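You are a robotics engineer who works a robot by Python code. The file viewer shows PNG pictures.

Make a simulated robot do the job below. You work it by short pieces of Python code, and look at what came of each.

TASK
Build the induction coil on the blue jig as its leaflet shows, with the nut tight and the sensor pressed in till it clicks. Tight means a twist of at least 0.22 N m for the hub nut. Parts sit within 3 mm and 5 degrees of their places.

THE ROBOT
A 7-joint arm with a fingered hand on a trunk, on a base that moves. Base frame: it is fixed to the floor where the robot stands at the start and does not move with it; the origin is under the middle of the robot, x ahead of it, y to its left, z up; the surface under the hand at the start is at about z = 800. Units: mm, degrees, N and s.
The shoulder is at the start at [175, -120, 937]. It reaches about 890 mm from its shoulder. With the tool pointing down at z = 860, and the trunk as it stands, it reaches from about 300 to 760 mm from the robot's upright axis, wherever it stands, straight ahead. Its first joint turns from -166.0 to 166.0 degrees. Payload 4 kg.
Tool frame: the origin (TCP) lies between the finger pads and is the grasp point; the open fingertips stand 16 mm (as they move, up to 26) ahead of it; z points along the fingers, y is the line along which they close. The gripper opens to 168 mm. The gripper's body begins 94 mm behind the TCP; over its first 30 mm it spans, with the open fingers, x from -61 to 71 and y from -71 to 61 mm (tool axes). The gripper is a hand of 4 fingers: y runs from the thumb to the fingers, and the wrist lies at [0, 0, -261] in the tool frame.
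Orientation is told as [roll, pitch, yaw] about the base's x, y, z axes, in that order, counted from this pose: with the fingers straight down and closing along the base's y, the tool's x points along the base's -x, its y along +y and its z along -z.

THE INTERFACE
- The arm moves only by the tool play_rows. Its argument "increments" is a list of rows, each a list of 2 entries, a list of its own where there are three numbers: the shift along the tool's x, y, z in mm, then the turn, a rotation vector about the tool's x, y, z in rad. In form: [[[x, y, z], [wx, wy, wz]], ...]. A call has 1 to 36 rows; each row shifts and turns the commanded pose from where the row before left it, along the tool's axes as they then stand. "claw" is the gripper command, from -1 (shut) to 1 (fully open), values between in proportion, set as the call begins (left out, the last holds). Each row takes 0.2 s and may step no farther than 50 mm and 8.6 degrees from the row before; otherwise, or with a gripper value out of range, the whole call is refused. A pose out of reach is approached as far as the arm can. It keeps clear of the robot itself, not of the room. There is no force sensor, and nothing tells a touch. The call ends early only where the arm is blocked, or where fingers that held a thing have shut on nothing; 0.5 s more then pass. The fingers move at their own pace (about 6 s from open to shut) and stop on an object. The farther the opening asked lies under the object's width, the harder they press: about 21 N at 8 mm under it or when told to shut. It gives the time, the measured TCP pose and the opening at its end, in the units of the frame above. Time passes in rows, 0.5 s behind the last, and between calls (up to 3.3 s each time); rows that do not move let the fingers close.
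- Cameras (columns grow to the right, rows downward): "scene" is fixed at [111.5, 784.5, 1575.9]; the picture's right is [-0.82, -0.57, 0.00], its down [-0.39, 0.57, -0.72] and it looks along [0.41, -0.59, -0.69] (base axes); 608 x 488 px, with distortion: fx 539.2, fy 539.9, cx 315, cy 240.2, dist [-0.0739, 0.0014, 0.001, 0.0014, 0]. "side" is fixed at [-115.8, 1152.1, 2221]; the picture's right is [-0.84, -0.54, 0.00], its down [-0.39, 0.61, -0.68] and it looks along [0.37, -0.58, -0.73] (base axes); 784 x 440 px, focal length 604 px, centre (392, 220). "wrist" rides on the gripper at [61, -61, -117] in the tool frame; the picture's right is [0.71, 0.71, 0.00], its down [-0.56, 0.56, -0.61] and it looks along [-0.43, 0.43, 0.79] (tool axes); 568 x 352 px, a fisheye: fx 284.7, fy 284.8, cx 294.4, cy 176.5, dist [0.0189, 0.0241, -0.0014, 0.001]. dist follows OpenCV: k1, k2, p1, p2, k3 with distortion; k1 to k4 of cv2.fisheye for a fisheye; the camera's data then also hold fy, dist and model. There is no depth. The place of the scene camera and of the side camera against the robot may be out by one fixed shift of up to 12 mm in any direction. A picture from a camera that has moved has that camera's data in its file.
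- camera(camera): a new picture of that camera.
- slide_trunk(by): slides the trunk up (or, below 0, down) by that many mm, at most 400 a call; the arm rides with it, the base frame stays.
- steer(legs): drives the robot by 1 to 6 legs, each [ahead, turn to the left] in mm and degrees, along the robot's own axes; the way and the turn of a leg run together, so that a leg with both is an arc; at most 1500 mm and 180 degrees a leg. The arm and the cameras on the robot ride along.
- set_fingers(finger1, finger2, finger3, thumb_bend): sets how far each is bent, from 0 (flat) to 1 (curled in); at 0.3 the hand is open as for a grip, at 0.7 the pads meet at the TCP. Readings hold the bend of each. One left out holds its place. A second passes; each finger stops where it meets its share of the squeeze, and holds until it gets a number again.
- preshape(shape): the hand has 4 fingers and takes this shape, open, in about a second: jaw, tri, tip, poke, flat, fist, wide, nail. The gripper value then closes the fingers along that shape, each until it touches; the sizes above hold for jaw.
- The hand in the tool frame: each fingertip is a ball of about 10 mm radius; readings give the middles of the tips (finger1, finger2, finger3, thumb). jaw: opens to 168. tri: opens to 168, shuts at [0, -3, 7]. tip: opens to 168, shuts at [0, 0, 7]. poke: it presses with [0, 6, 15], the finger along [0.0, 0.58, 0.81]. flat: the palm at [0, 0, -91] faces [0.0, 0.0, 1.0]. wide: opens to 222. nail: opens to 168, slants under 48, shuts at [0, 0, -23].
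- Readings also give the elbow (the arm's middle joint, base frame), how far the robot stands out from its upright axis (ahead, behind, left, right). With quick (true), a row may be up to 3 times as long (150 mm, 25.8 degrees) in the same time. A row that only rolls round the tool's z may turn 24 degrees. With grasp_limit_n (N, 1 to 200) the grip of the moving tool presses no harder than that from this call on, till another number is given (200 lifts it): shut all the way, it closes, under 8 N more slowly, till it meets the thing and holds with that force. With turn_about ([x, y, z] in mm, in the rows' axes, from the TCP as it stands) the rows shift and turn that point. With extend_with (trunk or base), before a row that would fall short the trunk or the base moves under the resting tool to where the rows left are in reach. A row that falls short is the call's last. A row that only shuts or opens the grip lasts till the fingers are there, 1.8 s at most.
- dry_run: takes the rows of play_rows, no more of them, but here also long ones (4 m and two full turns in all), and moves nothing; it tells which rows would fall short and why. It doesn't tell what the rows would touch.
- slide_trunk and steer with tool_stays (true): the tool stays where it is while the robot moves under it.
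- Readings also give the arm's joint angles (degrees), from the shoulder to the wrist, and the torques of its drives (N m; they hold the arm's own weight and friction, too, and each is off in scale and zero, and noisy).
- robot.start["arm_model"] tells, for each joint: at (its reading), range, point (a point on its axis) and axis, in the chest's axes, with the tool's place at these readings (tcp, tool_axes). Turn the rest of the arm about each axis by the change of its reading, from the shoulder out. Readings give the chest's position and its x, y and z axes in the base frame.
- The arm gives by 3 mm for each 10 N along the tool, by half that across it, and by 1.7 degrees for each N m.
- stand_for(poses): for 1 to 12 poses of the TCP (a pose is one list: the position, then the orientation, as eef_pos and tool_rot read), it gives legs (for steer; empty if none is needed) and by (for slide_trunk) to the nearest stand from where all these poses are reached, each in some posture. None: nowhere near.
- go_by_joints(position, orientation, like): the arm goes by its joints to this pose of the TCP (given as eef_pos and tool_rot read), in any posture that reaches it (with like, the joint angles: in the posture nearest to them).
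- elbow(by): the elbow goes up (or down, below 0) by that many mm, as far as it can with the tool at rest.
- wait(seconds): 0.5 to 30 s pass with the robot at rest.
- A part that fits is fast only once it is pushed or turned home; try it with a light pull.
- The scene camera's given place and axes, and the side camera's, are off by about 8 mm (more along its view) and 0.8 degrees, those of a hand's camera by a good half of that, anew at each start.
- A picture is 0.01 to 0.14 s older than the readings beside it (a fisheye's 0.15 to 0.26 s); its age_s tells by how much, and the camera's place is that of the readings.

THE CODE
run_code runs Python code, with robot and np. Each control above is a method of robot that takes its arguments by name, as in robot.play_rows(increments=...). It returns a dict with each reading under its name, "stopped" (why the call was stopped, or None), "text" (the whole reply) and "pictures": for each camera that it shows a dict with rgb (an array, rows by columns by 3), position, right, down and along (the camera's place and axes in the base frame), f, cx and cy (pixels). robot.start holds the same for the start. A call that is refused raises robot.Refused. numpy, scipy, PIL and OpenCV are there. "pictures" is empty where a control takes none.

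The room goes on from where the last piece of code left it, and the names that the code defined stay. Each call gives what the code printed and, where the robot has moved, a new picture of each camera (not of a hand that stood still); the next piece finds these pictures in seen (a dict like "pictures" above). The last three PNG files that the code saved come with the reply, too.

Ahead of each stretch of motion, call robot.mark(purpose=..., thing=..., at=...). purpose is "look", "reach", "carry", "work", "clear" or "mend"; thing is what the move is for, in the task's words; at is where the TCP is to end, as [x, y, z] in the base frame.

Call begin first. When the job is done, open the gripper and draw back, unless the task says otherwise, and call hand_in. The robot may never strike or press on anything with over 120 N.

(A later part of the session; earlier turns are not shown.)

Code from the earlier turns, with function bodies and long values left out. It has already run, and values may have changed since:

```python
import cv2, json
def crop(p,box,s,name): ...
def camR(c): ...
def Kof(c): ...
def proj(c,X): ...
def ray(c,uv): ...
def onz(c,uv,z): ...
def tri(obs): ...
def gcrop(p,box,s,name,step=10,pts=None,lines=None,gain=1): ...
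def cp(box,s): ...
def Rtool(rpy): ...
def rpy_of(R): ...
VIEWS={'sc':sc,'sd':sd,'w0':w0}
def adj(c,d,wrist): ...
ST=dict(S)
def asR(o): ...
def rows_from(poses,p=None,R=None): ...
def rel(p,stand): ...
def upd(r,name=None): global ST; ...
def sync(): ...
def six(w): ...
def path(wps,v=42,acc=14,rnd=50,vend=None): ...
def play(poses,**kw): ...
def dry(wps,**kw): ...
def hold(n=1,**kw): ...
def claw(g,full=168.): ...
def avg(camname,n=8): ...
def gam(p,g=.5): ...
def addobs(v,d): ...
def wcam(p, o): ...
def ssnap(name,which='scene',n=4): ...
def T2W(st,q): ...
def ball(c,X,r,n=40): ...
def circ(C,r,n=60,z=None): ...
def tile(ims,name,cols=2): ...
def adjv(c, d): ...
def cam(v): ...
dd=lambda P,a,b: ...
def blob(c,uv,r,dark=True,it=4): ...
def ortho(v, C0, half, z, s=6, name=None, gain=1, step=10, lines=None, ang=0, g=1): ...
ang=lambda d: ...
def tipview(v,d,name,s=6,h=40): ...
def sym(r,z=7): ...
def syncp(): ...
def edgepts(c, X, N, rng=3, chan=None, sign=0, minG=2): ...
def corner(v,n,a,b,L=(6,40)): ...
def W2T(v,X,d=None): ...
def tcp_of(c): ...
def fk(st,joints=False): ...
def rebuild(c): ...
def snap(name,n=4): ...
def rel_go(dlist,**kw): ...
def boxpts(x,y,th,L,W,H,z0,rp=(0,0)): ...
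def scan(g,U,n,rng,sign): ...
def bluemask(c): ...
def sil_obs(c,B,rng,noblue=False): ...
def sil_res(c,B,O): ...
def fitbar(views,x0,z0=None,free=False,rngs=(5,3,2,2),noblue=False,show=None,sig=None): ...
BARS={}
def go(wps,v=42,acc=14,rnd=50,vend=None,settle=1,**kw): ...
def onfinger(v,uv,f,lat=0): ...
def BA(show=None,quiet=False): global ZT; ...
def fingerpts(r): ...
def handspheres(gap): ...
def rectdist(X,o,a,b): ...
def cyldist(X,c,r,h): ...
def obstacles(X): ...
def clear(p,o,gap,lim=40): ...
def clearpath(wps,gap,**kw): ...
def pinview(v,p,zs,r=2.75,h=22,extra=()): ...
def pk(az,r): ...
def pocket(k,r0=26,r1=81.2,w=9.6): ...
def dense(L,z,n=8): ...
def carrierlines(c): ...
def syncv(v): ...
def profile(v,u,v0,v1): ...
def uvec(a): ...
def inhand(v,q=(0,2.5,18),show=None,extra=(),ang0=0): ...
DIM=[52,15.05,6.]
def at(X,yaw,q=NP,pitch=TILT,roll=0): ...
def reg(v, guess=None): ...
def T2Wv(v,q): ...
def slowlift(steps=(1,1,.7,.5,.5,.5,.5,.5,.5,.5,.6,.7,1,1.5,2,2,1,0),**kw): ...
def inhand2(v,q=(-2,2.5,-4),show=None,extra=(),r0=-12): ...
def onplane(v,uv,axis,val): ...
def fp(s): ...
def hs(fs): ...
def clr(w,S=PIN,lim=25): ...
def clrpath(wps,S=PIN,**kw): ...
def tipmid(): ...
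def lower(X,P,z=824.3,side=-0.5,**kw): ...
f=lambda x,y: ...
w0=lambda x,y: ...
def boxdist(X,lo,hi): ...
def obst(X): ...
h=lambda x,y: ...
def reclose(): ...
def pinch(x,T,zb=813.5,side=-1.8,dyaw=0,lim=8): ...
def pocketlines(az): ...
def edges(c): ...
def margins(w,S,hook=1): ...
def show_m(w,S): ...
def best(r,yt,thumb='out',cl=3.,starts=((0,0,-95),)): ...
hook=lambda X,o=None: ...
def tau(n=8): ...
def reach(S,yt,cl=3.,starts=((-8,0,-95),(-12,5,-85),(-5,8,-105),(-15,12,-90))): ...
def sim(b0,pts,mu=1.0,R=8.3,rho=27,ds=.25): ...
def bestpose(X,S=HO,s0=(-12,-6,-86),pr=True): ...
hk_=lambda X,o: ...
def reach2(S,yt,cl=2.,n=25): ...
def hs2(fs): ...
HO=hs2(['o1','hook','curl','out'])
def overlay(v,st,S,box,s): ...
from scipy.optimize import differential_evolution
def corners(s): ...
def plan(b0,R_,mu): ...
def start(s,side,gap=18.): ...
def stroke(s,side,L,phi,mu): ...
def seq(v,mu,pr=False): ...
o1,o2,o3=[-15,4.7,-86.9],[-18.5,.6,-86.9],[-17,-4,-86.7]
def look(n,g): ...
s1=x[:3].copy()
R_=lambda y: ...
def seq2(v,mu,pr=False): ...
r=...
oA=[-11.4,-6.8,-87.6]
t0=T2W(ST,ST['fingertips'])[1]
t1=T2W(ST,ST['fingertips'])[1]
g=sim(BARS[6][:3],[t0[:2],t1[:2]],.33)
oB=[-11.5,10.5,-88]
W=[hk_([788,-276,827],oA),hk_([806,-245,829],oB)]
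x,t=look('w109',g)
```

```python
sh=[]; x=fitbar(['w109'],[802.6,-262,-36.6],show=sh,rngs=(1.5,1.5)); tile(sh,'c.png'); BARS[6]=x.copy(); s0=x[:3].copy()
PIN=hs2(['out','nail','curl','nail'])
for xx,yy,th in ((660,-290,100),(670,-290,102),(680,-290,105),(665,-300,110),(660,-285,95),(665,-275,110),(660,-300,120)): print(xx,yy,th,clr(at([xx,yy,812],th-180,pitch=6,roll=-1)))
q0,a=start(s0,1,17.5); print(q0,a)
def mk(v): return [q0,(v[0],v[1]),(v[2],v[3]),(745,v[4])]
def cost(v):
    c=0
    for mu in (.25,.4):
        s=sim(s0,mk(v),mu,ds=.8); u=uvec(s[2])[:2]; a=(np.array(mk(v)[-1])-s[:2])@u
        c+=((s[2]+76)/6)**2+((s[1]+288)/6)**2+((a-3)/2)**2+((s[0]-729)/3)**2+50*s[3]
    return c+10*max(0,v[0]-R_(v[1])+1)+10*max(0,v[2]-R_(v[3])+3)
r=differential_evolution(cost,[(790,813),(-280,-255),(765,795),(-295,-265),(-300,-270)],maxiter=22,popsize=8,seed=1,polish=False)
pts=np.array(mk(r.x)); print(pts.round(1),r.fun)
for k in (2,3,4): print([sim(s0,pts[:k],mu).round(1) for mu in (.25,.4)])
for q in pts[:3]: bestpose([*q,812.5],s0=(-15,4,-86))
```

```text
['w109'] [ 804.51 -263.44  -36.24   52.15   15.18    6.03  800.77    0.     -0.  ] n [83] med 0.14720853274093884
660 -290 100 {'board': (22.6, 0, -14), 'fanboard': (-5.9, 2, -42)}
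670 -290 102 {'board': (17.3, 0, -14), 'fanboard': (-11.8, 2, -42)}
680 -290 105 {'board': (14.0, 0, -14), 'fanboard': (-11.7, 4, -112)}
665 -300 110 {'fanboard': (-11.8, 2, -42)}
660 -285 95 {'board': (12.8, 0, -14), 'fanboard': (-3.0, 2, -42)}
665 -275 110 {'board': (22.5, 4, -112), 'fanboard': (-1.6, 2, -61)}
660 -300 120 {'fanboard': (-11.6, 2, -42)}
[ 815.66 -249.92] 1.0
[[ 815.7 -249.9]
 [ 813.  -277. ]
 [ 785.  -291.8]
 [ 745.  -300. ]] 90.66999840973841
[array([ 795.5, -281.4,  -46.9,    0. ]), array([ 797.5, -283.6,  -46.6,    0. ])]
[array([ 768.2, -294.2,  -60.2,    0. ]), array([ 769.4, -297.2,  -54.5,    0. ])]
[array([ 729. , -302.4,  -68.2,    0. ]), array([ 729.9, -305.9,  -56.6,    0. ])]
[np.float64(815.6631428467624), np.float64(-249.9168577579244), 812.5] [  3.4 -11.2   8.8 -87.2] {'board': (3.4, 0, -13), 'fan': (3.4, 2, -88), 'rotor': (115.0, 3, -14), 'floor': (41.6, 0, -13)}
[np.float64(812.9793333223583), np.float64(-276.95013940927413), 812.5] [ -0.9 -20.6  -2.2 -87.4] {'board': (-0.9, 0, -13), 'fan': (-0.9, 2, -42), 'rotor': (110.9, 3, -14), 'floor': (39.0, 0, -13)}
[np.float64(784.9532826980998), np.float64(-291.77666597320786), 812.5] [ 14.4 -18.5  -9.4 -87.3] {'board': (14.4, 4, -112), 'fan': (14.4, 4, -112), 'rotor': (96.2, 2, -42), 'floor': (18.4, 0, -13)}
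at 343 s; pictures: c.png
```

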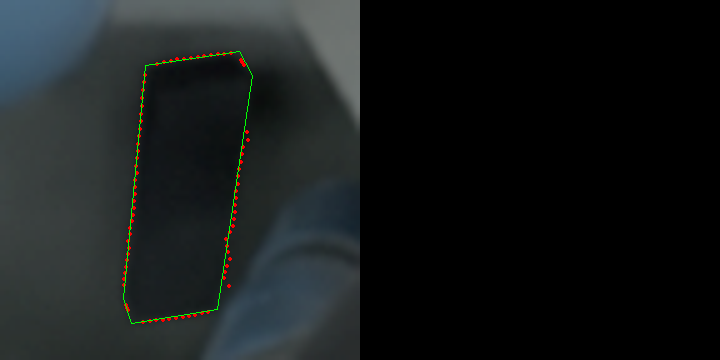

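```python
for yy in (-280,-272,-264,-256):
  for xx in (654,662):
    print(xx,yy,[(th,min([v[0] for v in clr(at([xx,yy,812],th-180,pitch=5,roll=-1)).values()]+[25])) for th in (80,90,100,110,120)])
def mk(v): return [q0,(v[0],v[1]),(v[2],v[3]),(v[4],v[5]),(745,v[6])]
def cost(v):
    c=0; P_=np.array(mk(v))
    for mu in (.25,.4):
        s=sim(s0,P_,mu,ds=1.0); u=uvec(s[2])[:2]; a=(P_[-1]-s[:2])@u
        c+=((s[2]+85)/8)**2+((s[1]+285)/6)**2+((a-6)/5)**2+((s[0]-729)/3)**2+50*s[3]
    return c+50*np.maximum(0,P_[1:,0]-R_(P_[1:,1])+1).sum()+np.linalg.norm(np.diff(P_,axis=0),axis=1).sum()/30
r=differential_evolution(cost,[(780,805),(-275,-255),(785,810),(-290,-265),(760,795),(-300,-275),(-305,-280)],maxiter=25,popsize=7,seed=1,polish=False,x0=[793,-265,803,-274,772,-292,-295])
pts=np.array(mk(r.x)); print(pts.round(1),r.fun)
for k in (2,3,4,5): print([sim(s0,pts[:k],mu).round(1) for mu in (.25,.4)])
```

```text
654 -280 [(80, -8.5), (90, 6.3), (100, 2.2), (110, 0.3), (120, 0.1)]
662 -280 [(80, -10.6), (90, 0.2), (100, -2.6), (110, -3.2), (120, -4.0)]
654 -272 [(80, -8.7), (90, 7.9), (100, 7.9), (110, 7.3), (120, 6.4)]
662 -272 [(80, -10.3), (90, 1.0), (100, 4.8), (110, 3.1), (120, 2.3)]
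654 -264 [(80, -9.0), (90, 8.2), (100, 14.8), (110, 13.6), (120, 3.1)]
662 -264 [(80, -9.9), (90, 1.3), (100, 11.5), (110, 9.5), (120, 5.5)]
654 -256 [(80, -9.3), (90, 8.6), (100, 15.8), (110, 5.7), (120, -4.0)]
662 -256 [(80, -9.6), (90, 1.6), (100, 13.0), (110, 7.7), (120, -1.3)]
[[ 815.7 -249.9]
 [ 797.7 -264.5]
 [ 809.2 -272.3]
 [ 781.3 -298.2]
 [ 745.  -302.6]] 18.193448068094927
[array([ 788.4, -277.3,  -34. ,    0. ]), array([ 788.1, -277.1,  -34. ,    0. ])]
[array([ 788.4, -277.3,  -34.1,    0. ]), array([ 788.1, -277.1,  -34. ,    0. ])]
[array([ 762.8, -297. ,  -62.1,    0. ]), array([ 762.5, -295.9,  -63.3,    0. ])]
[array([ 728.3, -301.3,  -75.3,    0. ]), array([ 728.2, -297.3,  -81.2,    0. ])]
at 343 s; pictures: none, as the robot has not moved
```

```python
OFFT=np.array([-2.2,-1.2,2.8]); o1=[-11.5,8.8,-86.9]; o2=[-18,0,-86.9]
W=[hk_([813.5,-248,821],o1),hk_([815.3,-249.3,812.6],o1)]
robot.mark(purpose='reach',thing='ferrite bar between the leaflets',at=[float(v) for v in W[-1][:3]])
go(W,v=7,acc=3,vend=2,rnd=5,settle=0)
t0=T2W(ST,ST['fingertips'])[1]; print(t0); assert t0[2]<815
e=np.array([788.5,-271]); robot.mark(purpose='work',thing='ferrite bar between the leaflets',at=[float(v) for v in hk_([*e,812.8],o2)[:3]])
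go([hk_([*e,812.8],o2)],v=9,acc=3,settle=1)
t1=T2W(ST,ST['fingertips'])[1]; g=sim(s0,[t0[:2],t1[:2]],.33); print(t1,g)
x,t=look('w110',g)
```

```text
t 344.7 stopped None pos [684.0, -257.0, 820.5] rot [-11.3, 8.8, -87.3] gap 162.2 | cmd [ 685.99 -256.58  818.55] [-11.5   8.8 -86.9]
  tips [[123.5, 0.3, -13.0], [0.1, 130.9, -17.6], [23.3, -0.2, -52.3], [0.4, -125.2, -15.1]] bend [0.05, 0.0, 1.0, 0.0]
  q [69.4, -55.4, 41.9, 78.9, -13.8, 72.5, -8.8] tau [1.58, -0.09, -23.15, -5.73, -0.15, 0.28, -0.04] chest [181.7, -5.9, 1016.4] [184.5, -6.2, -3.7]
[ 815.6  -249.41  812.22]
t 346.9 stopped None pos [659.3, -278.0, 836.2] rot [-17.8, 0.2, -87.1] gap 162.2 | cmd [ 660.96 -276.83  833.71] [-18.    0.  -86.9]
  tips [[123.5, 0.3, -13.0], [0.1, 130.9, -17.6], [23.3, -0.2, -52.3], [0.4, -125.2, -15.1]] bend [0.05, 0.0, 1.0, 0.0]
  q [69.0, -62.4, 40.2, 79.8, 17.6, 76.8, -29.9] tau [1.35, 0.31, -22.06, -5.57, 0.19, 0.53, -0.03] chest [181.8, -5.8, 1016.4] [184.5, -6.2, -3.7]
[ 789.14 -271.24  812.94] [ 780.12 -284.23  -32.11    0.  ]
w110 pose [ 659.93 -277.21  836.37] [-17.79   0.14 -87.07] minus cmd [-1.03 -0.39  2.66]
tip [ 789.77 -270.4   813.13] {'board': (15.1, 4, -112), 'fan': (13.3, 4, -112), 'rotor': (103.4, 2, -42), 'floor': (38.6, 0, -13)}
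['w110'] [ 782.24 -284.87  -27.22   52.09   15.01    6.01  800.77    0.     -0.  ] n [61] med 0.5400529810015666
at 347 s; pictures: scene, wrist, side, a.png
```

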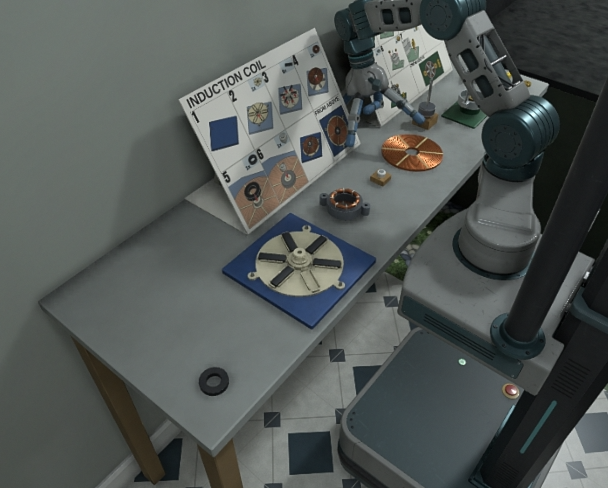

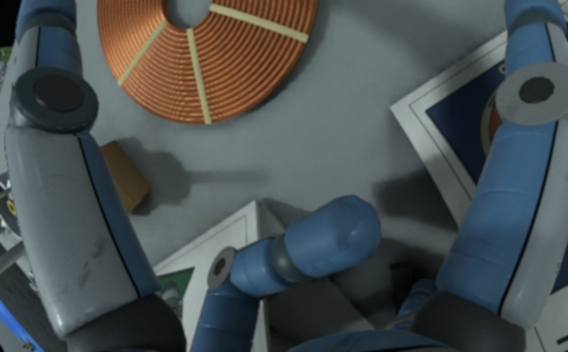

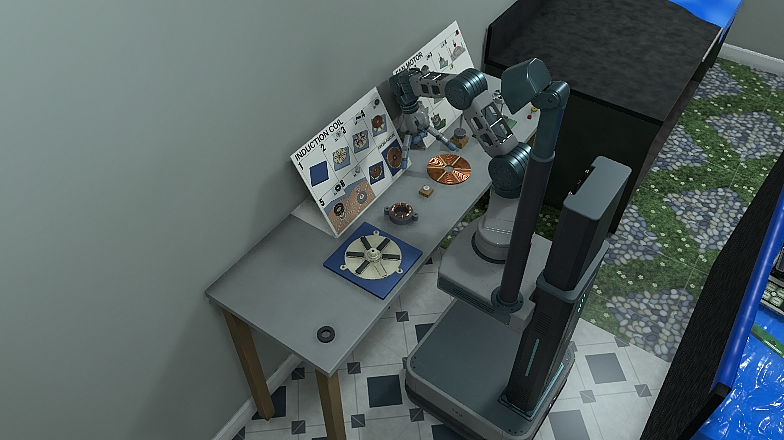

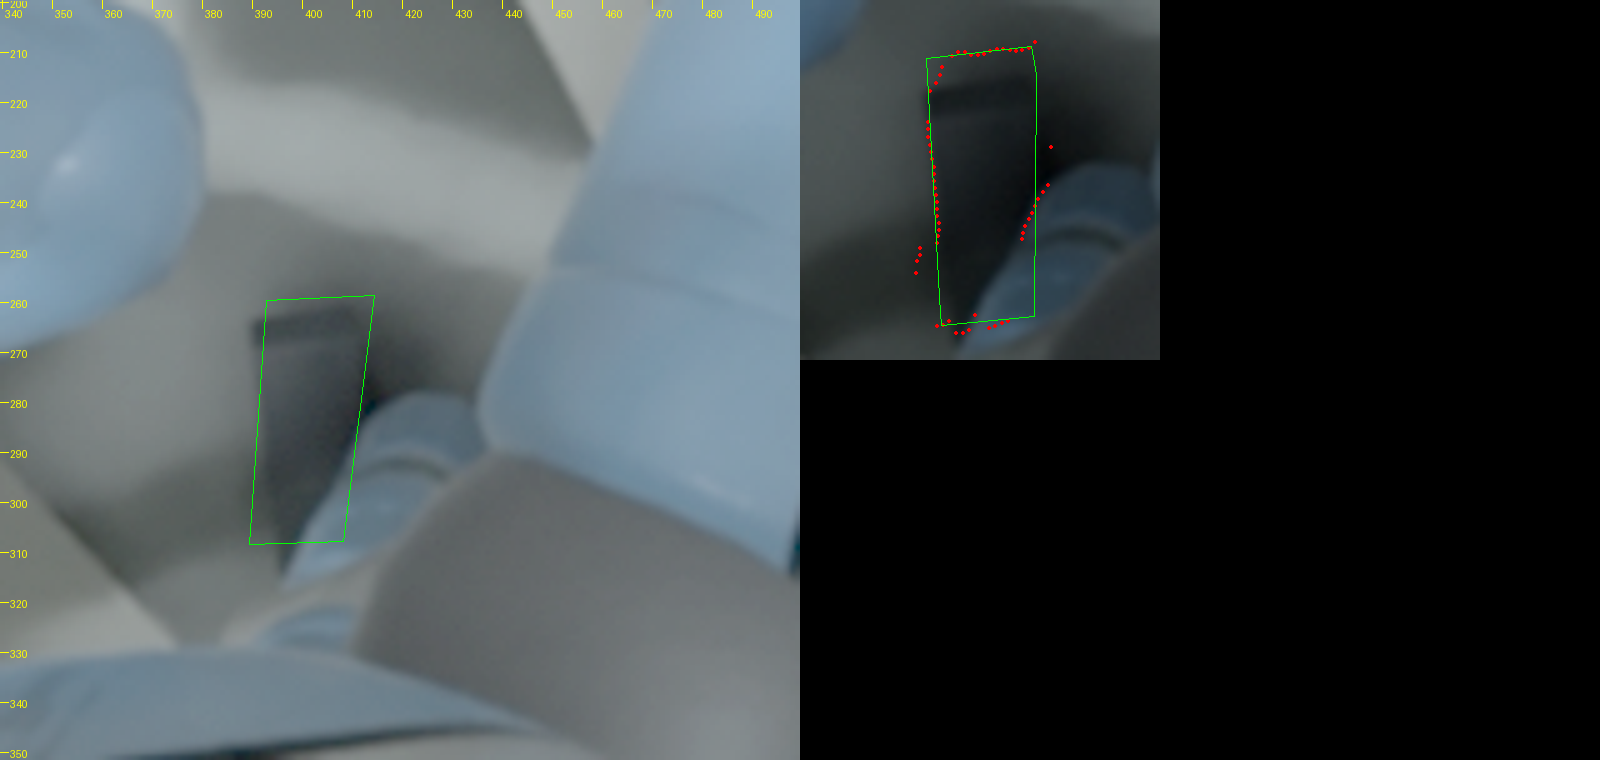

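```python
def corner_fit(n,uvs):
    c=cam(n); q=[onz(c,uv,806.6)[0][:2] for uv in uvs]; u=(q[1]-q[0])/np.linalg.norm(q[1]-q[0]); n_=np.array([-u[1],u[0]])
    return np.r_[q[0]+26*u+7.5*n_,np.degrees(np.arctan2(u[1],u[0]))]
g=corner_fit('w110',[(389.8,269.3),(395.3,311)]); print(g)
sh=[]; x=fitbar(['w110'],g,show=sh,rngs=(1.5,1.5),noblue=True); tile(sh,'c.png'); s0=x[:3].copy()
def steer_path(s,a,phi,th_end,R=15.8,ds=1.,maxL=200):
    s=np.array(s[:3],float); out=[]
    for k in range(maxL):
        u=uvec(s[2])[:2]; n=np.array([-u[1],u[0]]); out.append(s[:2]+a*u+R*n)
        F=uvec(s[2]-90-phi)[:2]*ds; r_=a*u+7.5*n; om=np.degrees((r_[0]*F[1]-r_[1]*F[0])/27**2)
        if (th_end-s[2])*om<=0: break
        s[:2]+=F; s[2]+=om
    return np.array(out),s
q,a=start(s0,1,17); print(q,a)
p1,s1=steer_path(s0,a,17,s0[2]-10); print(p1[-1],s1); q2,a2=start(s1,1,16.5); a2=min(a2,21); print(q2,a2)
p2,s2=steer_path(s1,a2,17,-90); print(p2[::6].round(1),s2,corners(s2)[:,1].min())
p3,s3=steer_path(s0,a,17,-90); print(s3,corners(s3)[:,1].min())
```

```text
[ 787.68 -286.77  -23.95]
['w110'] [ 787.17 -286.73  -24.48   52.01   15.15    6.    800.77   -0.     -0.  ] n [51] med 0.11882613429967365
[ 807.41 -277.27] 14.5
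[ 800.17 -289.57] [ 779.26 -294.36  -34.57]
[ 803.03 -290.7 ] 17.5
[[ 802.6 -291.3]
 [ 798.  -297.6]
 [ 792.6 -303.3]
 [ 786.5 -308.3]
 [ 779.9 -312.5]
 [ 772.9 -316. ]
 [ 765.5 -318.6]
 [ 757.8 -320.2]
 [ 750.  -321. ]] [ 733.05 -303.34  -90.58] -329.4101311001066
[ 721.72 -305.44  -90.54] -331.51136058800216
at 347 s; pictures: c.png
```

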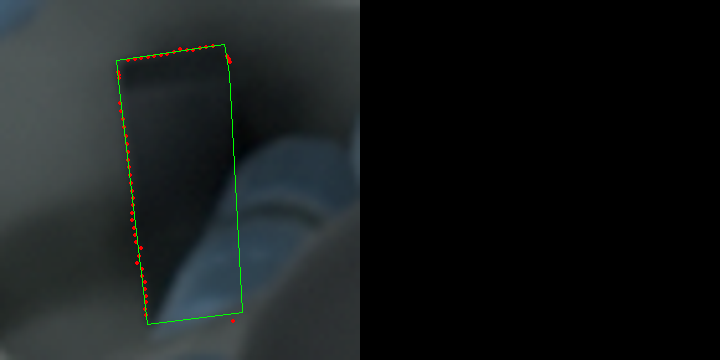

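```python
def stick(s,side,a,phi,stop,R=15.8,ds=.5):
    s=np.array(s[:3],float); out=[]
    for k in range(600):
        u=uvec(s[2])[:2]; n=np.array([-u[1],u[0]])*side; out.append(s[:2]+a*u+R*n)
        if stop(s,k*ds): break
        F=uvec(s[2]-side*(90+phi))[:2]*ds; r_=a*u+7.5*n; s[:2]+=F; s[2]+=np.degrees((r_[0]*F[1]-r_[1]*F[0])/27**2)
    return np.array(out),s
for ub in (3,-4,-10,-18):
    for yb in (-295,-299,-302):
        p1,s1=stick(s0,1,ub,17,lambda s,L:s[1]<yb); q,a=start(s1,-1,17.5)
        if q is None: continue
        a=min(a,21); p2,s2=stick(s1,-1,a,17,lambda s,L:L>12); q2,a2=start(s2,-1,16.5); a2=min(a2,21); p3,s3=stick(s2,-1,a2,17,lambda s,L:s[2]>90)
        print(ub,s1.round(1),'ball',q.round(1),a,a2,'->',s3.round(1),'ymax',round(corners(s3)[:,1].max(),1))
```

```text
3 [ 779.5 -295.3  -25.1] ball [ 790.2 -319.6] 20.0 21.0 -> [ 727.1 -249.8   90.7] ymax -223.7
3 [ 776.2 -299.   -25.4] ball [ 787.6 -323.8] 21.0 21 -> [ 723.8 -253.9   90.6] ymax -227.9
3 [ 773.1 -302.3  -25.6] ball [ 781.8 -325.9] 18.0 21 -> [ 721.  -255.    90.4] ymax -229.0
-4 [ 780.3 -295.3  -19.3] ball [ 791.5 -317.7] 18.0 21.0 -> [ 727.4 -252.5   90.4] ymax -226.4
-4 [ 777.4 -299.4  -16.9] ball [ 789.  -321.2] 17.5 21 -> [ 724.5 -257.9   90.2] ymax -231.8
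-4 [ 775.5 -302.3  -15.3] ball [ 787.7 -323.8] 17.5 21 -> [ 722.4 -262.    90.4] ymax -236.0
-10 [ 780.9 -295.1  -14.8] ball [ 791.9 -316.1] 16.0 21.0 -> [ 727.8 -254.2   90.2] ymax -228.1
-10 [ 778.6 -299.   -10.6] ball [ 790.6 -319.1] 15.5 21 -> [ 725.4 -260.8   90.4] ymax -234.7
-10 [ 777.1 -302.2   -7.4] ball [ 789.2 -321.4] 14.5 21 -> [ 723.7 -265.6   90.6] ymax -239.5
-18 [ 781.3 -295.4   -8.5] ball [ 792.6 -314.8] 14.0 20.5 -> [ 726.7 -257.    90.1] ymax -231.0
-18 [ 779.8 -299.1   -2.4] ball [ 791.6 -317.1] 12.5 21.0 -> [ 726.6 -264.8   90.2] ymax -238.8
-18 [ 778.8 -302.5    3. ] ball [ 790.2 -319.4] 10.5 21.0 -> [ 725.8 -270.7   90.1] ymax -244.7
at 347 s; pictures: none, as the robot has not moved
```

```python
pts=[t[:2],(778.5,-268),(763.5,-283)]; g=sim(s0,pts,.3); print(g)
OFFT=np.array([-1.4,-0.9,3.0]); o3=[-14,-5,-87]
W=[hk_([*pts[1],812.8],[-16.5,-2,-87]),hk_([*pts[2],812.8],o3)]
robot.mark(purpose='work',thing='ferrite bar between the leaflets',at=[float(v) for v in W[-1][:3]])
go(W,v=9,acc=3,rnd=4,settle=1)
snap('w111'); st=VIEWS['w111']['st']; t=T2W(st,st['fingertips'])[1]; print(t)
sh=[]; x=fitbar(['w111'],g[:3]+[1.5,0,0],show=sh,rngs=(2,1.5,1.5),noblue=True)
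tile([gcrop(gam(cam('w111'),.4),(340,200,500,352),5,None,lines=[proj(cam('w111'),boxpts(*g[:3],*DIM,ZT))[[1,3,7,5,1]]])]+sh,'a.png')
```

```text
[ 778.87 -300.09   -4.62    0.  ]
t 348.6 stopped None pos [630.9, -287.9, 825.4] rot [-14.1, -4.9, -87.1] gap 162.2 | cmd [ 633.74 -287.7   824.33] [-14.  -5. -87.]
  tips [[123.5, 0.3, -13.0], [0.1, 130.9, -17.6], [23.3, -0.2, -52.3], [0.4, -125.2, -15.1]] bend [0.05, 0.0, 1.0, 0.0]
  q [75.5, -70.5, 34.6, 90.7, 19.1, 66.5, -27.9] tau [1.24, 0.4, -20.66, -5.38, 0.26, 0.41, -0.03] chest [181.7, -5.9, 1016.4] [184.5, -6.2, -3.7]
w111 pose [ 630.73 -287.91  826.  ] [-14.08  -4.92 -87.1 ] minus cmd [-3.01 -0.21  1.66]
[ 761.87 -282.43  811.26]
['w111'] [ 776.79 -297.55   -1.37   52.     15.04    6.01  800.77   -0.     -0.  ] n [32] med 0.08777212136772511
at 349 s; pictures: scene, wrist, side, a.png
```

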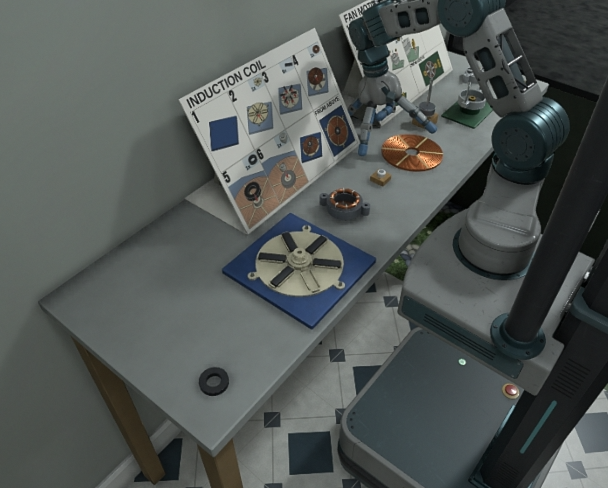

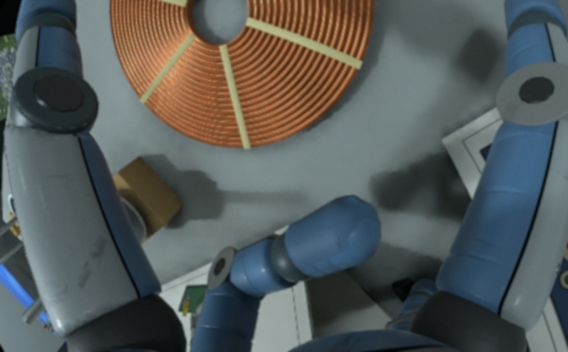

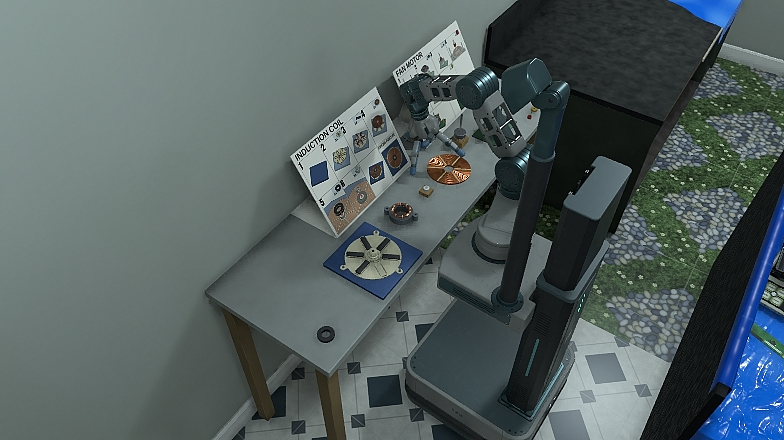

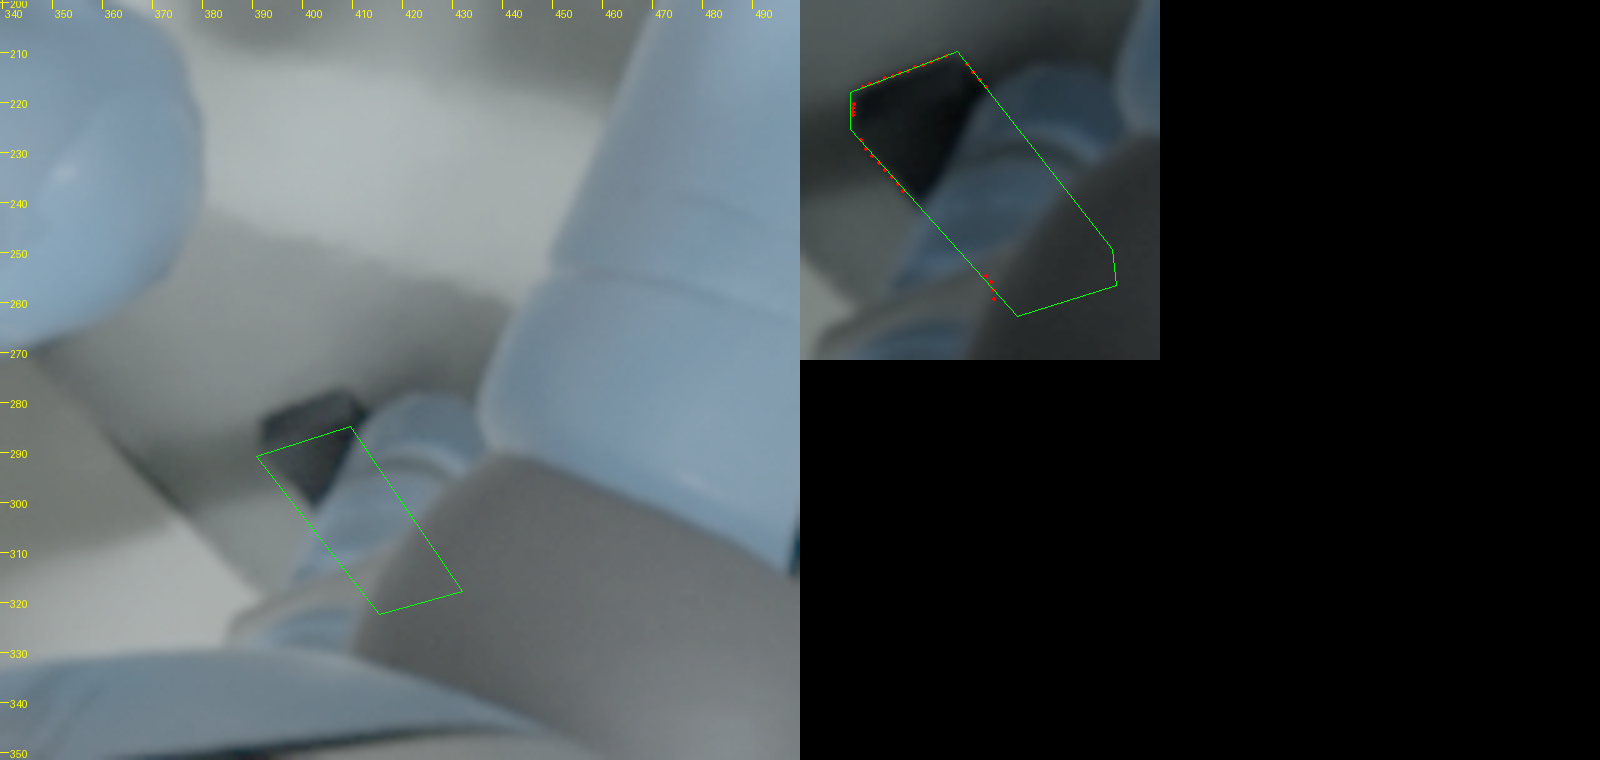

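```python
s0=x[:3].copy(); q=np.array([791.3,-315.6]); q1=np.array([793.8,-303.])
s1=sim(s0,[q,q1],.3); a=(q1-s1[:2])@uvec(s1[2])[:2]; print(s1,a)
p2,s2=stick(s1,-1,a,15,lambda s,L:s[2]>55); pts=np.vstack([q,q1,p2[12::12],p2[-1]]); print(pts.round(1),[sim(s0,pts,mu).round(1) for mu in (.2,.3,.4)])
oA=[-11.4,-6.8,-87.6]; OFFT=np.array([-2.0,-1.3,1.5])
W=[hk_([762,-281,826],o3),hk_([788.5,-315,826],oA),hk_([*q,812.8],oA)]
robot.mark(purpose='reach',thing='ferrite bar between the leaflets',at=[float(v) for v in W[-1][:3]])
go(W,v=11,acc=4,vend=2,rnd=8,settle=0)
t0=T2W(ST,ST['fingertips'])[1]; print(t0); assert t0[2]<815 and ST['tool_rot'][0]<-10.85
W=[hk_([*p_,812.8],oA) for p_ in pts[1:]]
robot.mark(purpose='work',thing='ferrite bar between the leaflets',at=[float(v) for v in W[-1][:3]])
go(W,v=7,acc=2.5,rnd=4,settle=1)
g=sim(s0,pts,.3); x,t=look('w112',g)
```

```text
[ 777.77 -289.46    8.68    0.  ] 13.797506224695994
[[ 791.3 -315.6]
 [ 793.8 -303. ]
 [ 792.4 -296.1]
 [ 790.3 -289.3]
 [ 787.5 -282.7]
 [ 784.2 -276.5]
 [ 780.3 -270.5]
 [ 775.9 -265. ]
 [ 771.  -259.9]
 [ 765.6 -255.3]
 [ 761.8 -252.5]] [array([ 744.5, -248.4,   49.5,    0. ]), array([ 744.6, -248.1,   49. ,    0. ]), array([ 744.6, -248.1,   49. ,    0. ])]
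t 351.0 stopped None pos [659.1, -320.1, 821.8] rot [-11.3, -6.9, -87.7] gap 162.2 | cmd [ 661.58 -318.8   819.86] [-11.4  -6.8 -87.6]
  tips [[123.5, 0.3, -13.0], [0.1, 130.9, -17.6], [23.3, -0.2, -52.3], [0.4, -125.2, -15.1]] bend [0.05, 0.0, 1.0, 0.0]
  q [72.8, -65.0, 37.9, 85.9, 21.5, 64.1, -32.0] tau [1.29, 0.22, -20.9, -5.99, 0.12, 0.12, 0.01] chest [181.7, -5.9, 1016.4] [184.5, -6.2, -3.7]
[ 790.84 -315.72  813.46]
t 354.2 stopped None pos [628.3, -255.9, 821.0] rot [-11.1, -6.8, -88.0] gap 162.2 | cmd [ 632.07 -255.67  819.86] [-11.4  -6.8 -87.6]
  tips [[123.5, 0.3, -13.0], [-0.2, 129.2, -19.0], [23.3, -0.2, -52.3], [0.4, -125.2, -15.1]] bend [0.05, 0.0, 1.0, 0.0]
  q [78.0, -77.9, 31.9, 96.0, 16.7, 61.6, -19.3] tau [0.93, -0.13, -18.81, -5.25, -0.1, 0.59, -0.1] chest [181.7, -5.9, 1016.8] [184.5, -6.2, -3.7]
w112 pose [ 628.83 -256.11  821.47] [-11.1   -6.85 -88.  ] minus cmd [-3.24 -0.44  1.61]
tip [ 759.23 -252.5   815.31] {'board': (10.2, 1, -80), 'fan': (52.4, 2, -42), 'rotor': (105.5, 2, -42), 'floor': (8.8, 0, -13)}
['w112'] [ 745.75 -247.81   45.58   51.94   15.      5.99  800.77    0.      0.  ] n [38] med 0.6141900311291439
at 354 s; pictures: scene, wrist, side, a.png
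```

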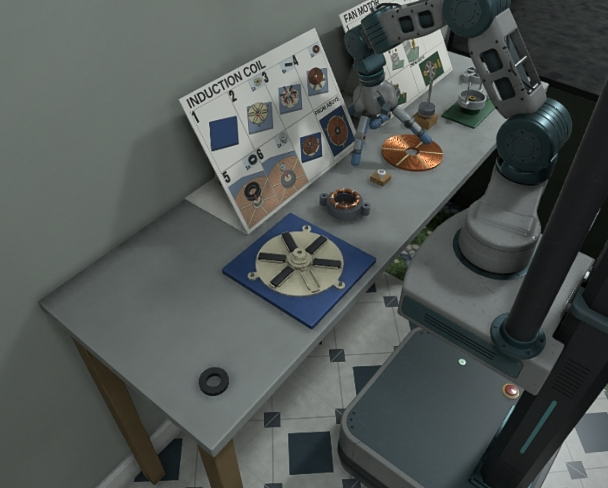

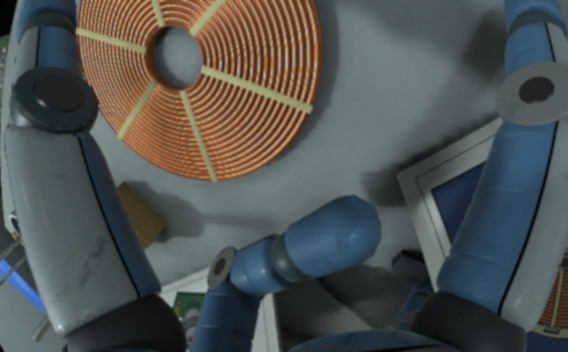

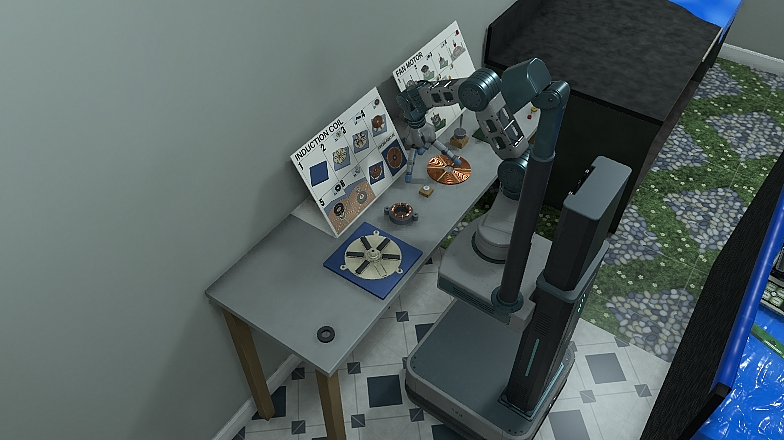

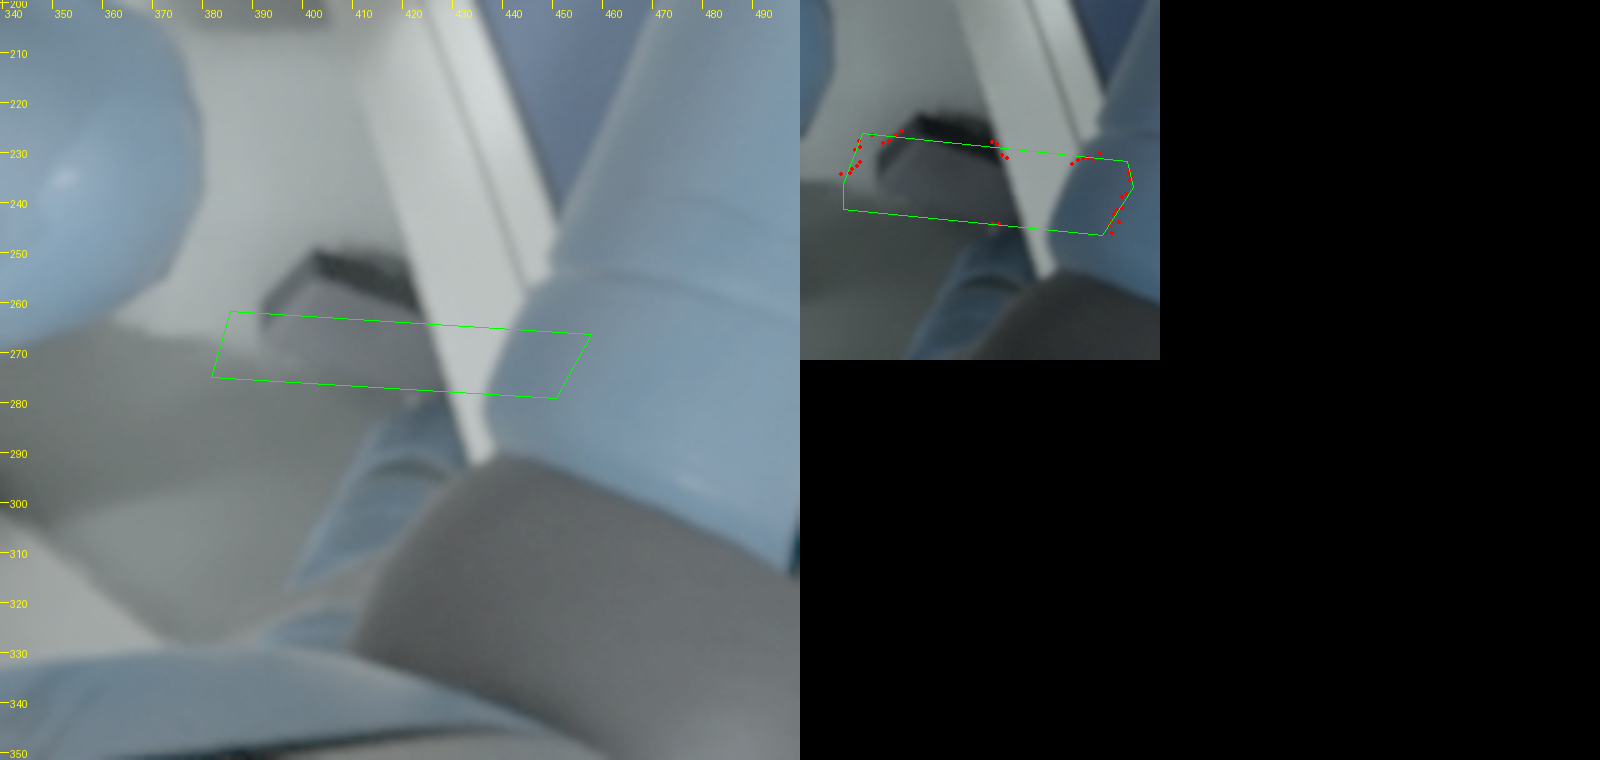

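```python
c=cam('w112'); q=[onz(c,uv,806.6)[0][:2] for uv in ((392,267.3),(402.6,254.2),(423,261.5),(420,277.3))]; print(np.round(q,1))
th=np.degrees(np.arctan2(*(q[2]-q[1]+q[3]-q[0])[::-1])); g=np.r_[(q[0]+q[1])/2+26*uvec(th)[:2],th]; print(g,corners(g).round(1))
print('foot edge',[onz(c,uv,803)[0].round(1) for uv in ((411,215),(420,247))])
ssnap('sc112'); a=cam('sc112')['rgb'].astype(float); b_=cam('sc60')['rgb'].astype(float)
print(cv2.phaseCorrelate(a[60:200,190:320].mean(2),b_[60:200,190:320].mean(2)))
gcrop(gam(c,.5),(340,200,500,352),5,'a.png',lines=[proj(c,boxpts(*g,*DIM,ZT))[[1,3,7,5,1]]])
```

```text
[[ 729.7 -262.3]
 [ 721.6 -249.5]
 [ 736.4 -241.7]
 [ 751.5 -251.3]]
[ 748.78 -243.97   27.31] [[ 729.1 -262.6]
 [ 722.2 -249.2]
 [ 775.3 -238.7]
 [ 768.4 -225.4]]
foot edge [array([ 697.5, -229.9,  803. ]), array([ 725.8, -238.3,  803. ])]
((0.5479818106612981, -0.0025831791071624366), 0.954026969451851)
at 354 s; pictures: a.png
```

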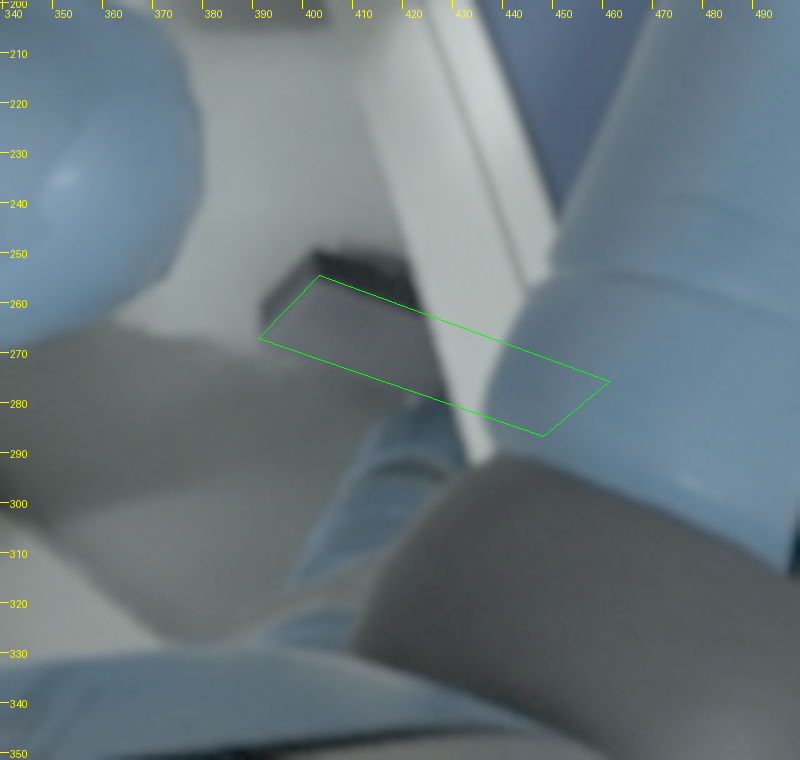

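```python
print(cv2.phaseCorrelate(b_[60:200,190:320].mean(2),b_[60:200,190:320].mean(2)))
s0=g.copy(); u=uvec(s0[2])[:2]; n=np.array([-u[1],u[0]]); q=s0[:2]+38*u-3*n; print(q)
wq=bestpose([*q,813.5],s0=(-10,8,-82))
def plan_end(s,q,L,goal=(653,-270,0)):
    def pts(v): return [q,q+L*uvec(v[0])[:2],q+L*uvec(v[0])[:2]+v[2]*uvec(v[1])[:2]]
    best=None
    for d in np.arange(150,235,1.):
        e=q+L*uvec(d)[:2]; s1=sim(s,[q,e],.33,ds=.8); u=uvec(s1[2])[:2]; n=np.array([-u[1],u[0]]); off=(e-s1[:2])@n
        rem=max(s1[0]-goal[0],0); want=goal[2]+min(rem/100*27,30)
        c=((s1[2]-want)/3)**2+(max(0,abs(off)-4)/1.5)**2
        if best is None or c<best[0]: best=(c,e,s1,off,d)
    print(best); return best[1],best[2]
e,g=plan_end(s0,q,30)
oE=[-11,8,-84]; print(show_m(hook([*q,813.5],oE),HO),show_m(hook([*e,813],oE),HO),show_m(hook([690,-268,813],oE),HO))
```

```text
((0.5, 0.0), 1.0)
[ 783.92 -229.2 ]
[np.float64(783.9162574178365), np.float64(-229.19767542279303), 813.5] [ 20.5  -6.9  12.  -80.1] {'board': (20.5, 1, -86), 'fan': (20.5, 4, -112), 'rotor': (102.1, 2, -42), 'floor': (24.5, 3, -14)}
(np.float64(0.0015799753607523938), array([ 758.76, -245.54]), array([ 725.72, -255.03,   19.75,    0.  ]), np.float64(-2.2272070200762553), np.float64(213.0))
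{'board': (11.8, 1, -89), 'fan': (32.8, 4, -112), 'rotor': (113.7, 2, -42), 'floor': (40.5, 0, -13)} {'board': (24.2, 1, -71), 'fan': (37.6, 4, -112), 'rotor': (89.8, 2, -42), 'floor': (40.0, 0, -13)} {'board': (37.3, 1, -23), 'fan': (39.1, 1, -41), 'rotor': (60.0, 2, -98), 'floor': (38.9, 2, -42)}
at 354 s; pictures: none, as the robot has not moved
```

```python
q=s0[:2]+38*u-4.3*n; e,g=plan_end(s0,q,32); oE=[-10,9,-83]; OFFT=np.array([-2.8,-1.2,2.8])
W=[hk_([762,-256,828],oA),hk_([*q,827],oE),hk_([*q,814],oE)]
robot.mark(purpose='reach',thing='ferrite bar between the leaflets',at=[float(v) for v in W[-1][:3]])
print(clrpath(W,HO,rnd=8))
go(W,v=14,acc=5,vend=2.5,rnd=8,settle=0)
t0=T2W(ST,ST['fingertips'])[1]; print(t0); assert t0[2]<816.3
OFFT[2]+=0.7*(t0[2]-814)
W=[hk_([*(q+(e-q)*.15),813],oE),hk_([*e,812.5],oE)]
robot.mark(purpose='work',thing='ferrite bar between the leaflets',at=[float(v) for v in W[-1][:3]])
go(W,v=7,acc=2.5,rnd=4,settle=1)
x,t=look('w113',g)
```

```text
(np.float64(0.007547203213646554), array([ 757.08, -246.83]), array([ 723.56, -254.78,   18.79,    0.  ]), np.float64(-3.2723761051169955), np.float64(211.0))
{'board': (10.7, 4, -112, [656.0, -246.0, 817.0])}
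t 356.9 stopped None pos [654.3, -247.3, 818.6] rot [-9.9, 8.9, -83.2] gap 162.2 | cmd [ 656.43 -246.07  816.53] [-10.   9. -83.]
  tips [[123.5, 0.3, -13.0], [-0.3, 129.8, -18.1], [23.3, -0.2, -52.3], [0.4, -125.2, -15.1]] bend [0.05, 0.0, 1.0, 0.0]
  q [75.6, -63.5, 37.6, 86.8, -11.3, 67.8, -13.4] tau [1.59, -0.39, -21.95, -5.34, -0.2, 0.29, 0.04] chest [181.8, -6.0, 1016.8] [184.5, -6.2, -3.7]
[ 784.31 -231.4   814.12]
t 358.8 stopped None pos [627.6, -264.2, 815.8] rot [-9.8, 8.9, -83.2] gap 162.2 | cmd [ 629.   -262.55  814.95] [-10.   9. -83.]
  tips [[123.5, 0.3, -13.0], [-0.3, 129.8, -18.1], [23.3, -0.2, -52.3], [0.4, -125.2, -15.1]] bend [0.05, 0.0, 1.0, 0.0]
  q [81.5, -67.4, 36.3, 89.3, -9.8, 66.7, -16.8] tau [1.36, 0.08, -20.95, -5.27, -0.11, 0.46, 0.03] chest [181.7, -5.9, 1016.7] [184.5, -6.2, -3.7]
w113 pose [ 627.09 -263.81  816.19] [ -9.76   8.89 -83.27] minus cmd [-1.91 -1.26  1.25]
tip [ 757.14 -248.11  812.04] {'board': (27.7, 1, -71), 'fan': (35.1, 4, -112), 'rotor': (84.4, 2, -42), 'floor': (35.1, 3, -14)}
['w113'] [ 727.47 -253.66   17.44   52.04   15.07    6.    800.77   -0.     -0.  ] n [98] med 0.10006184751911036
at 359 s; pictures: scene, wrist, side, a.png
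```

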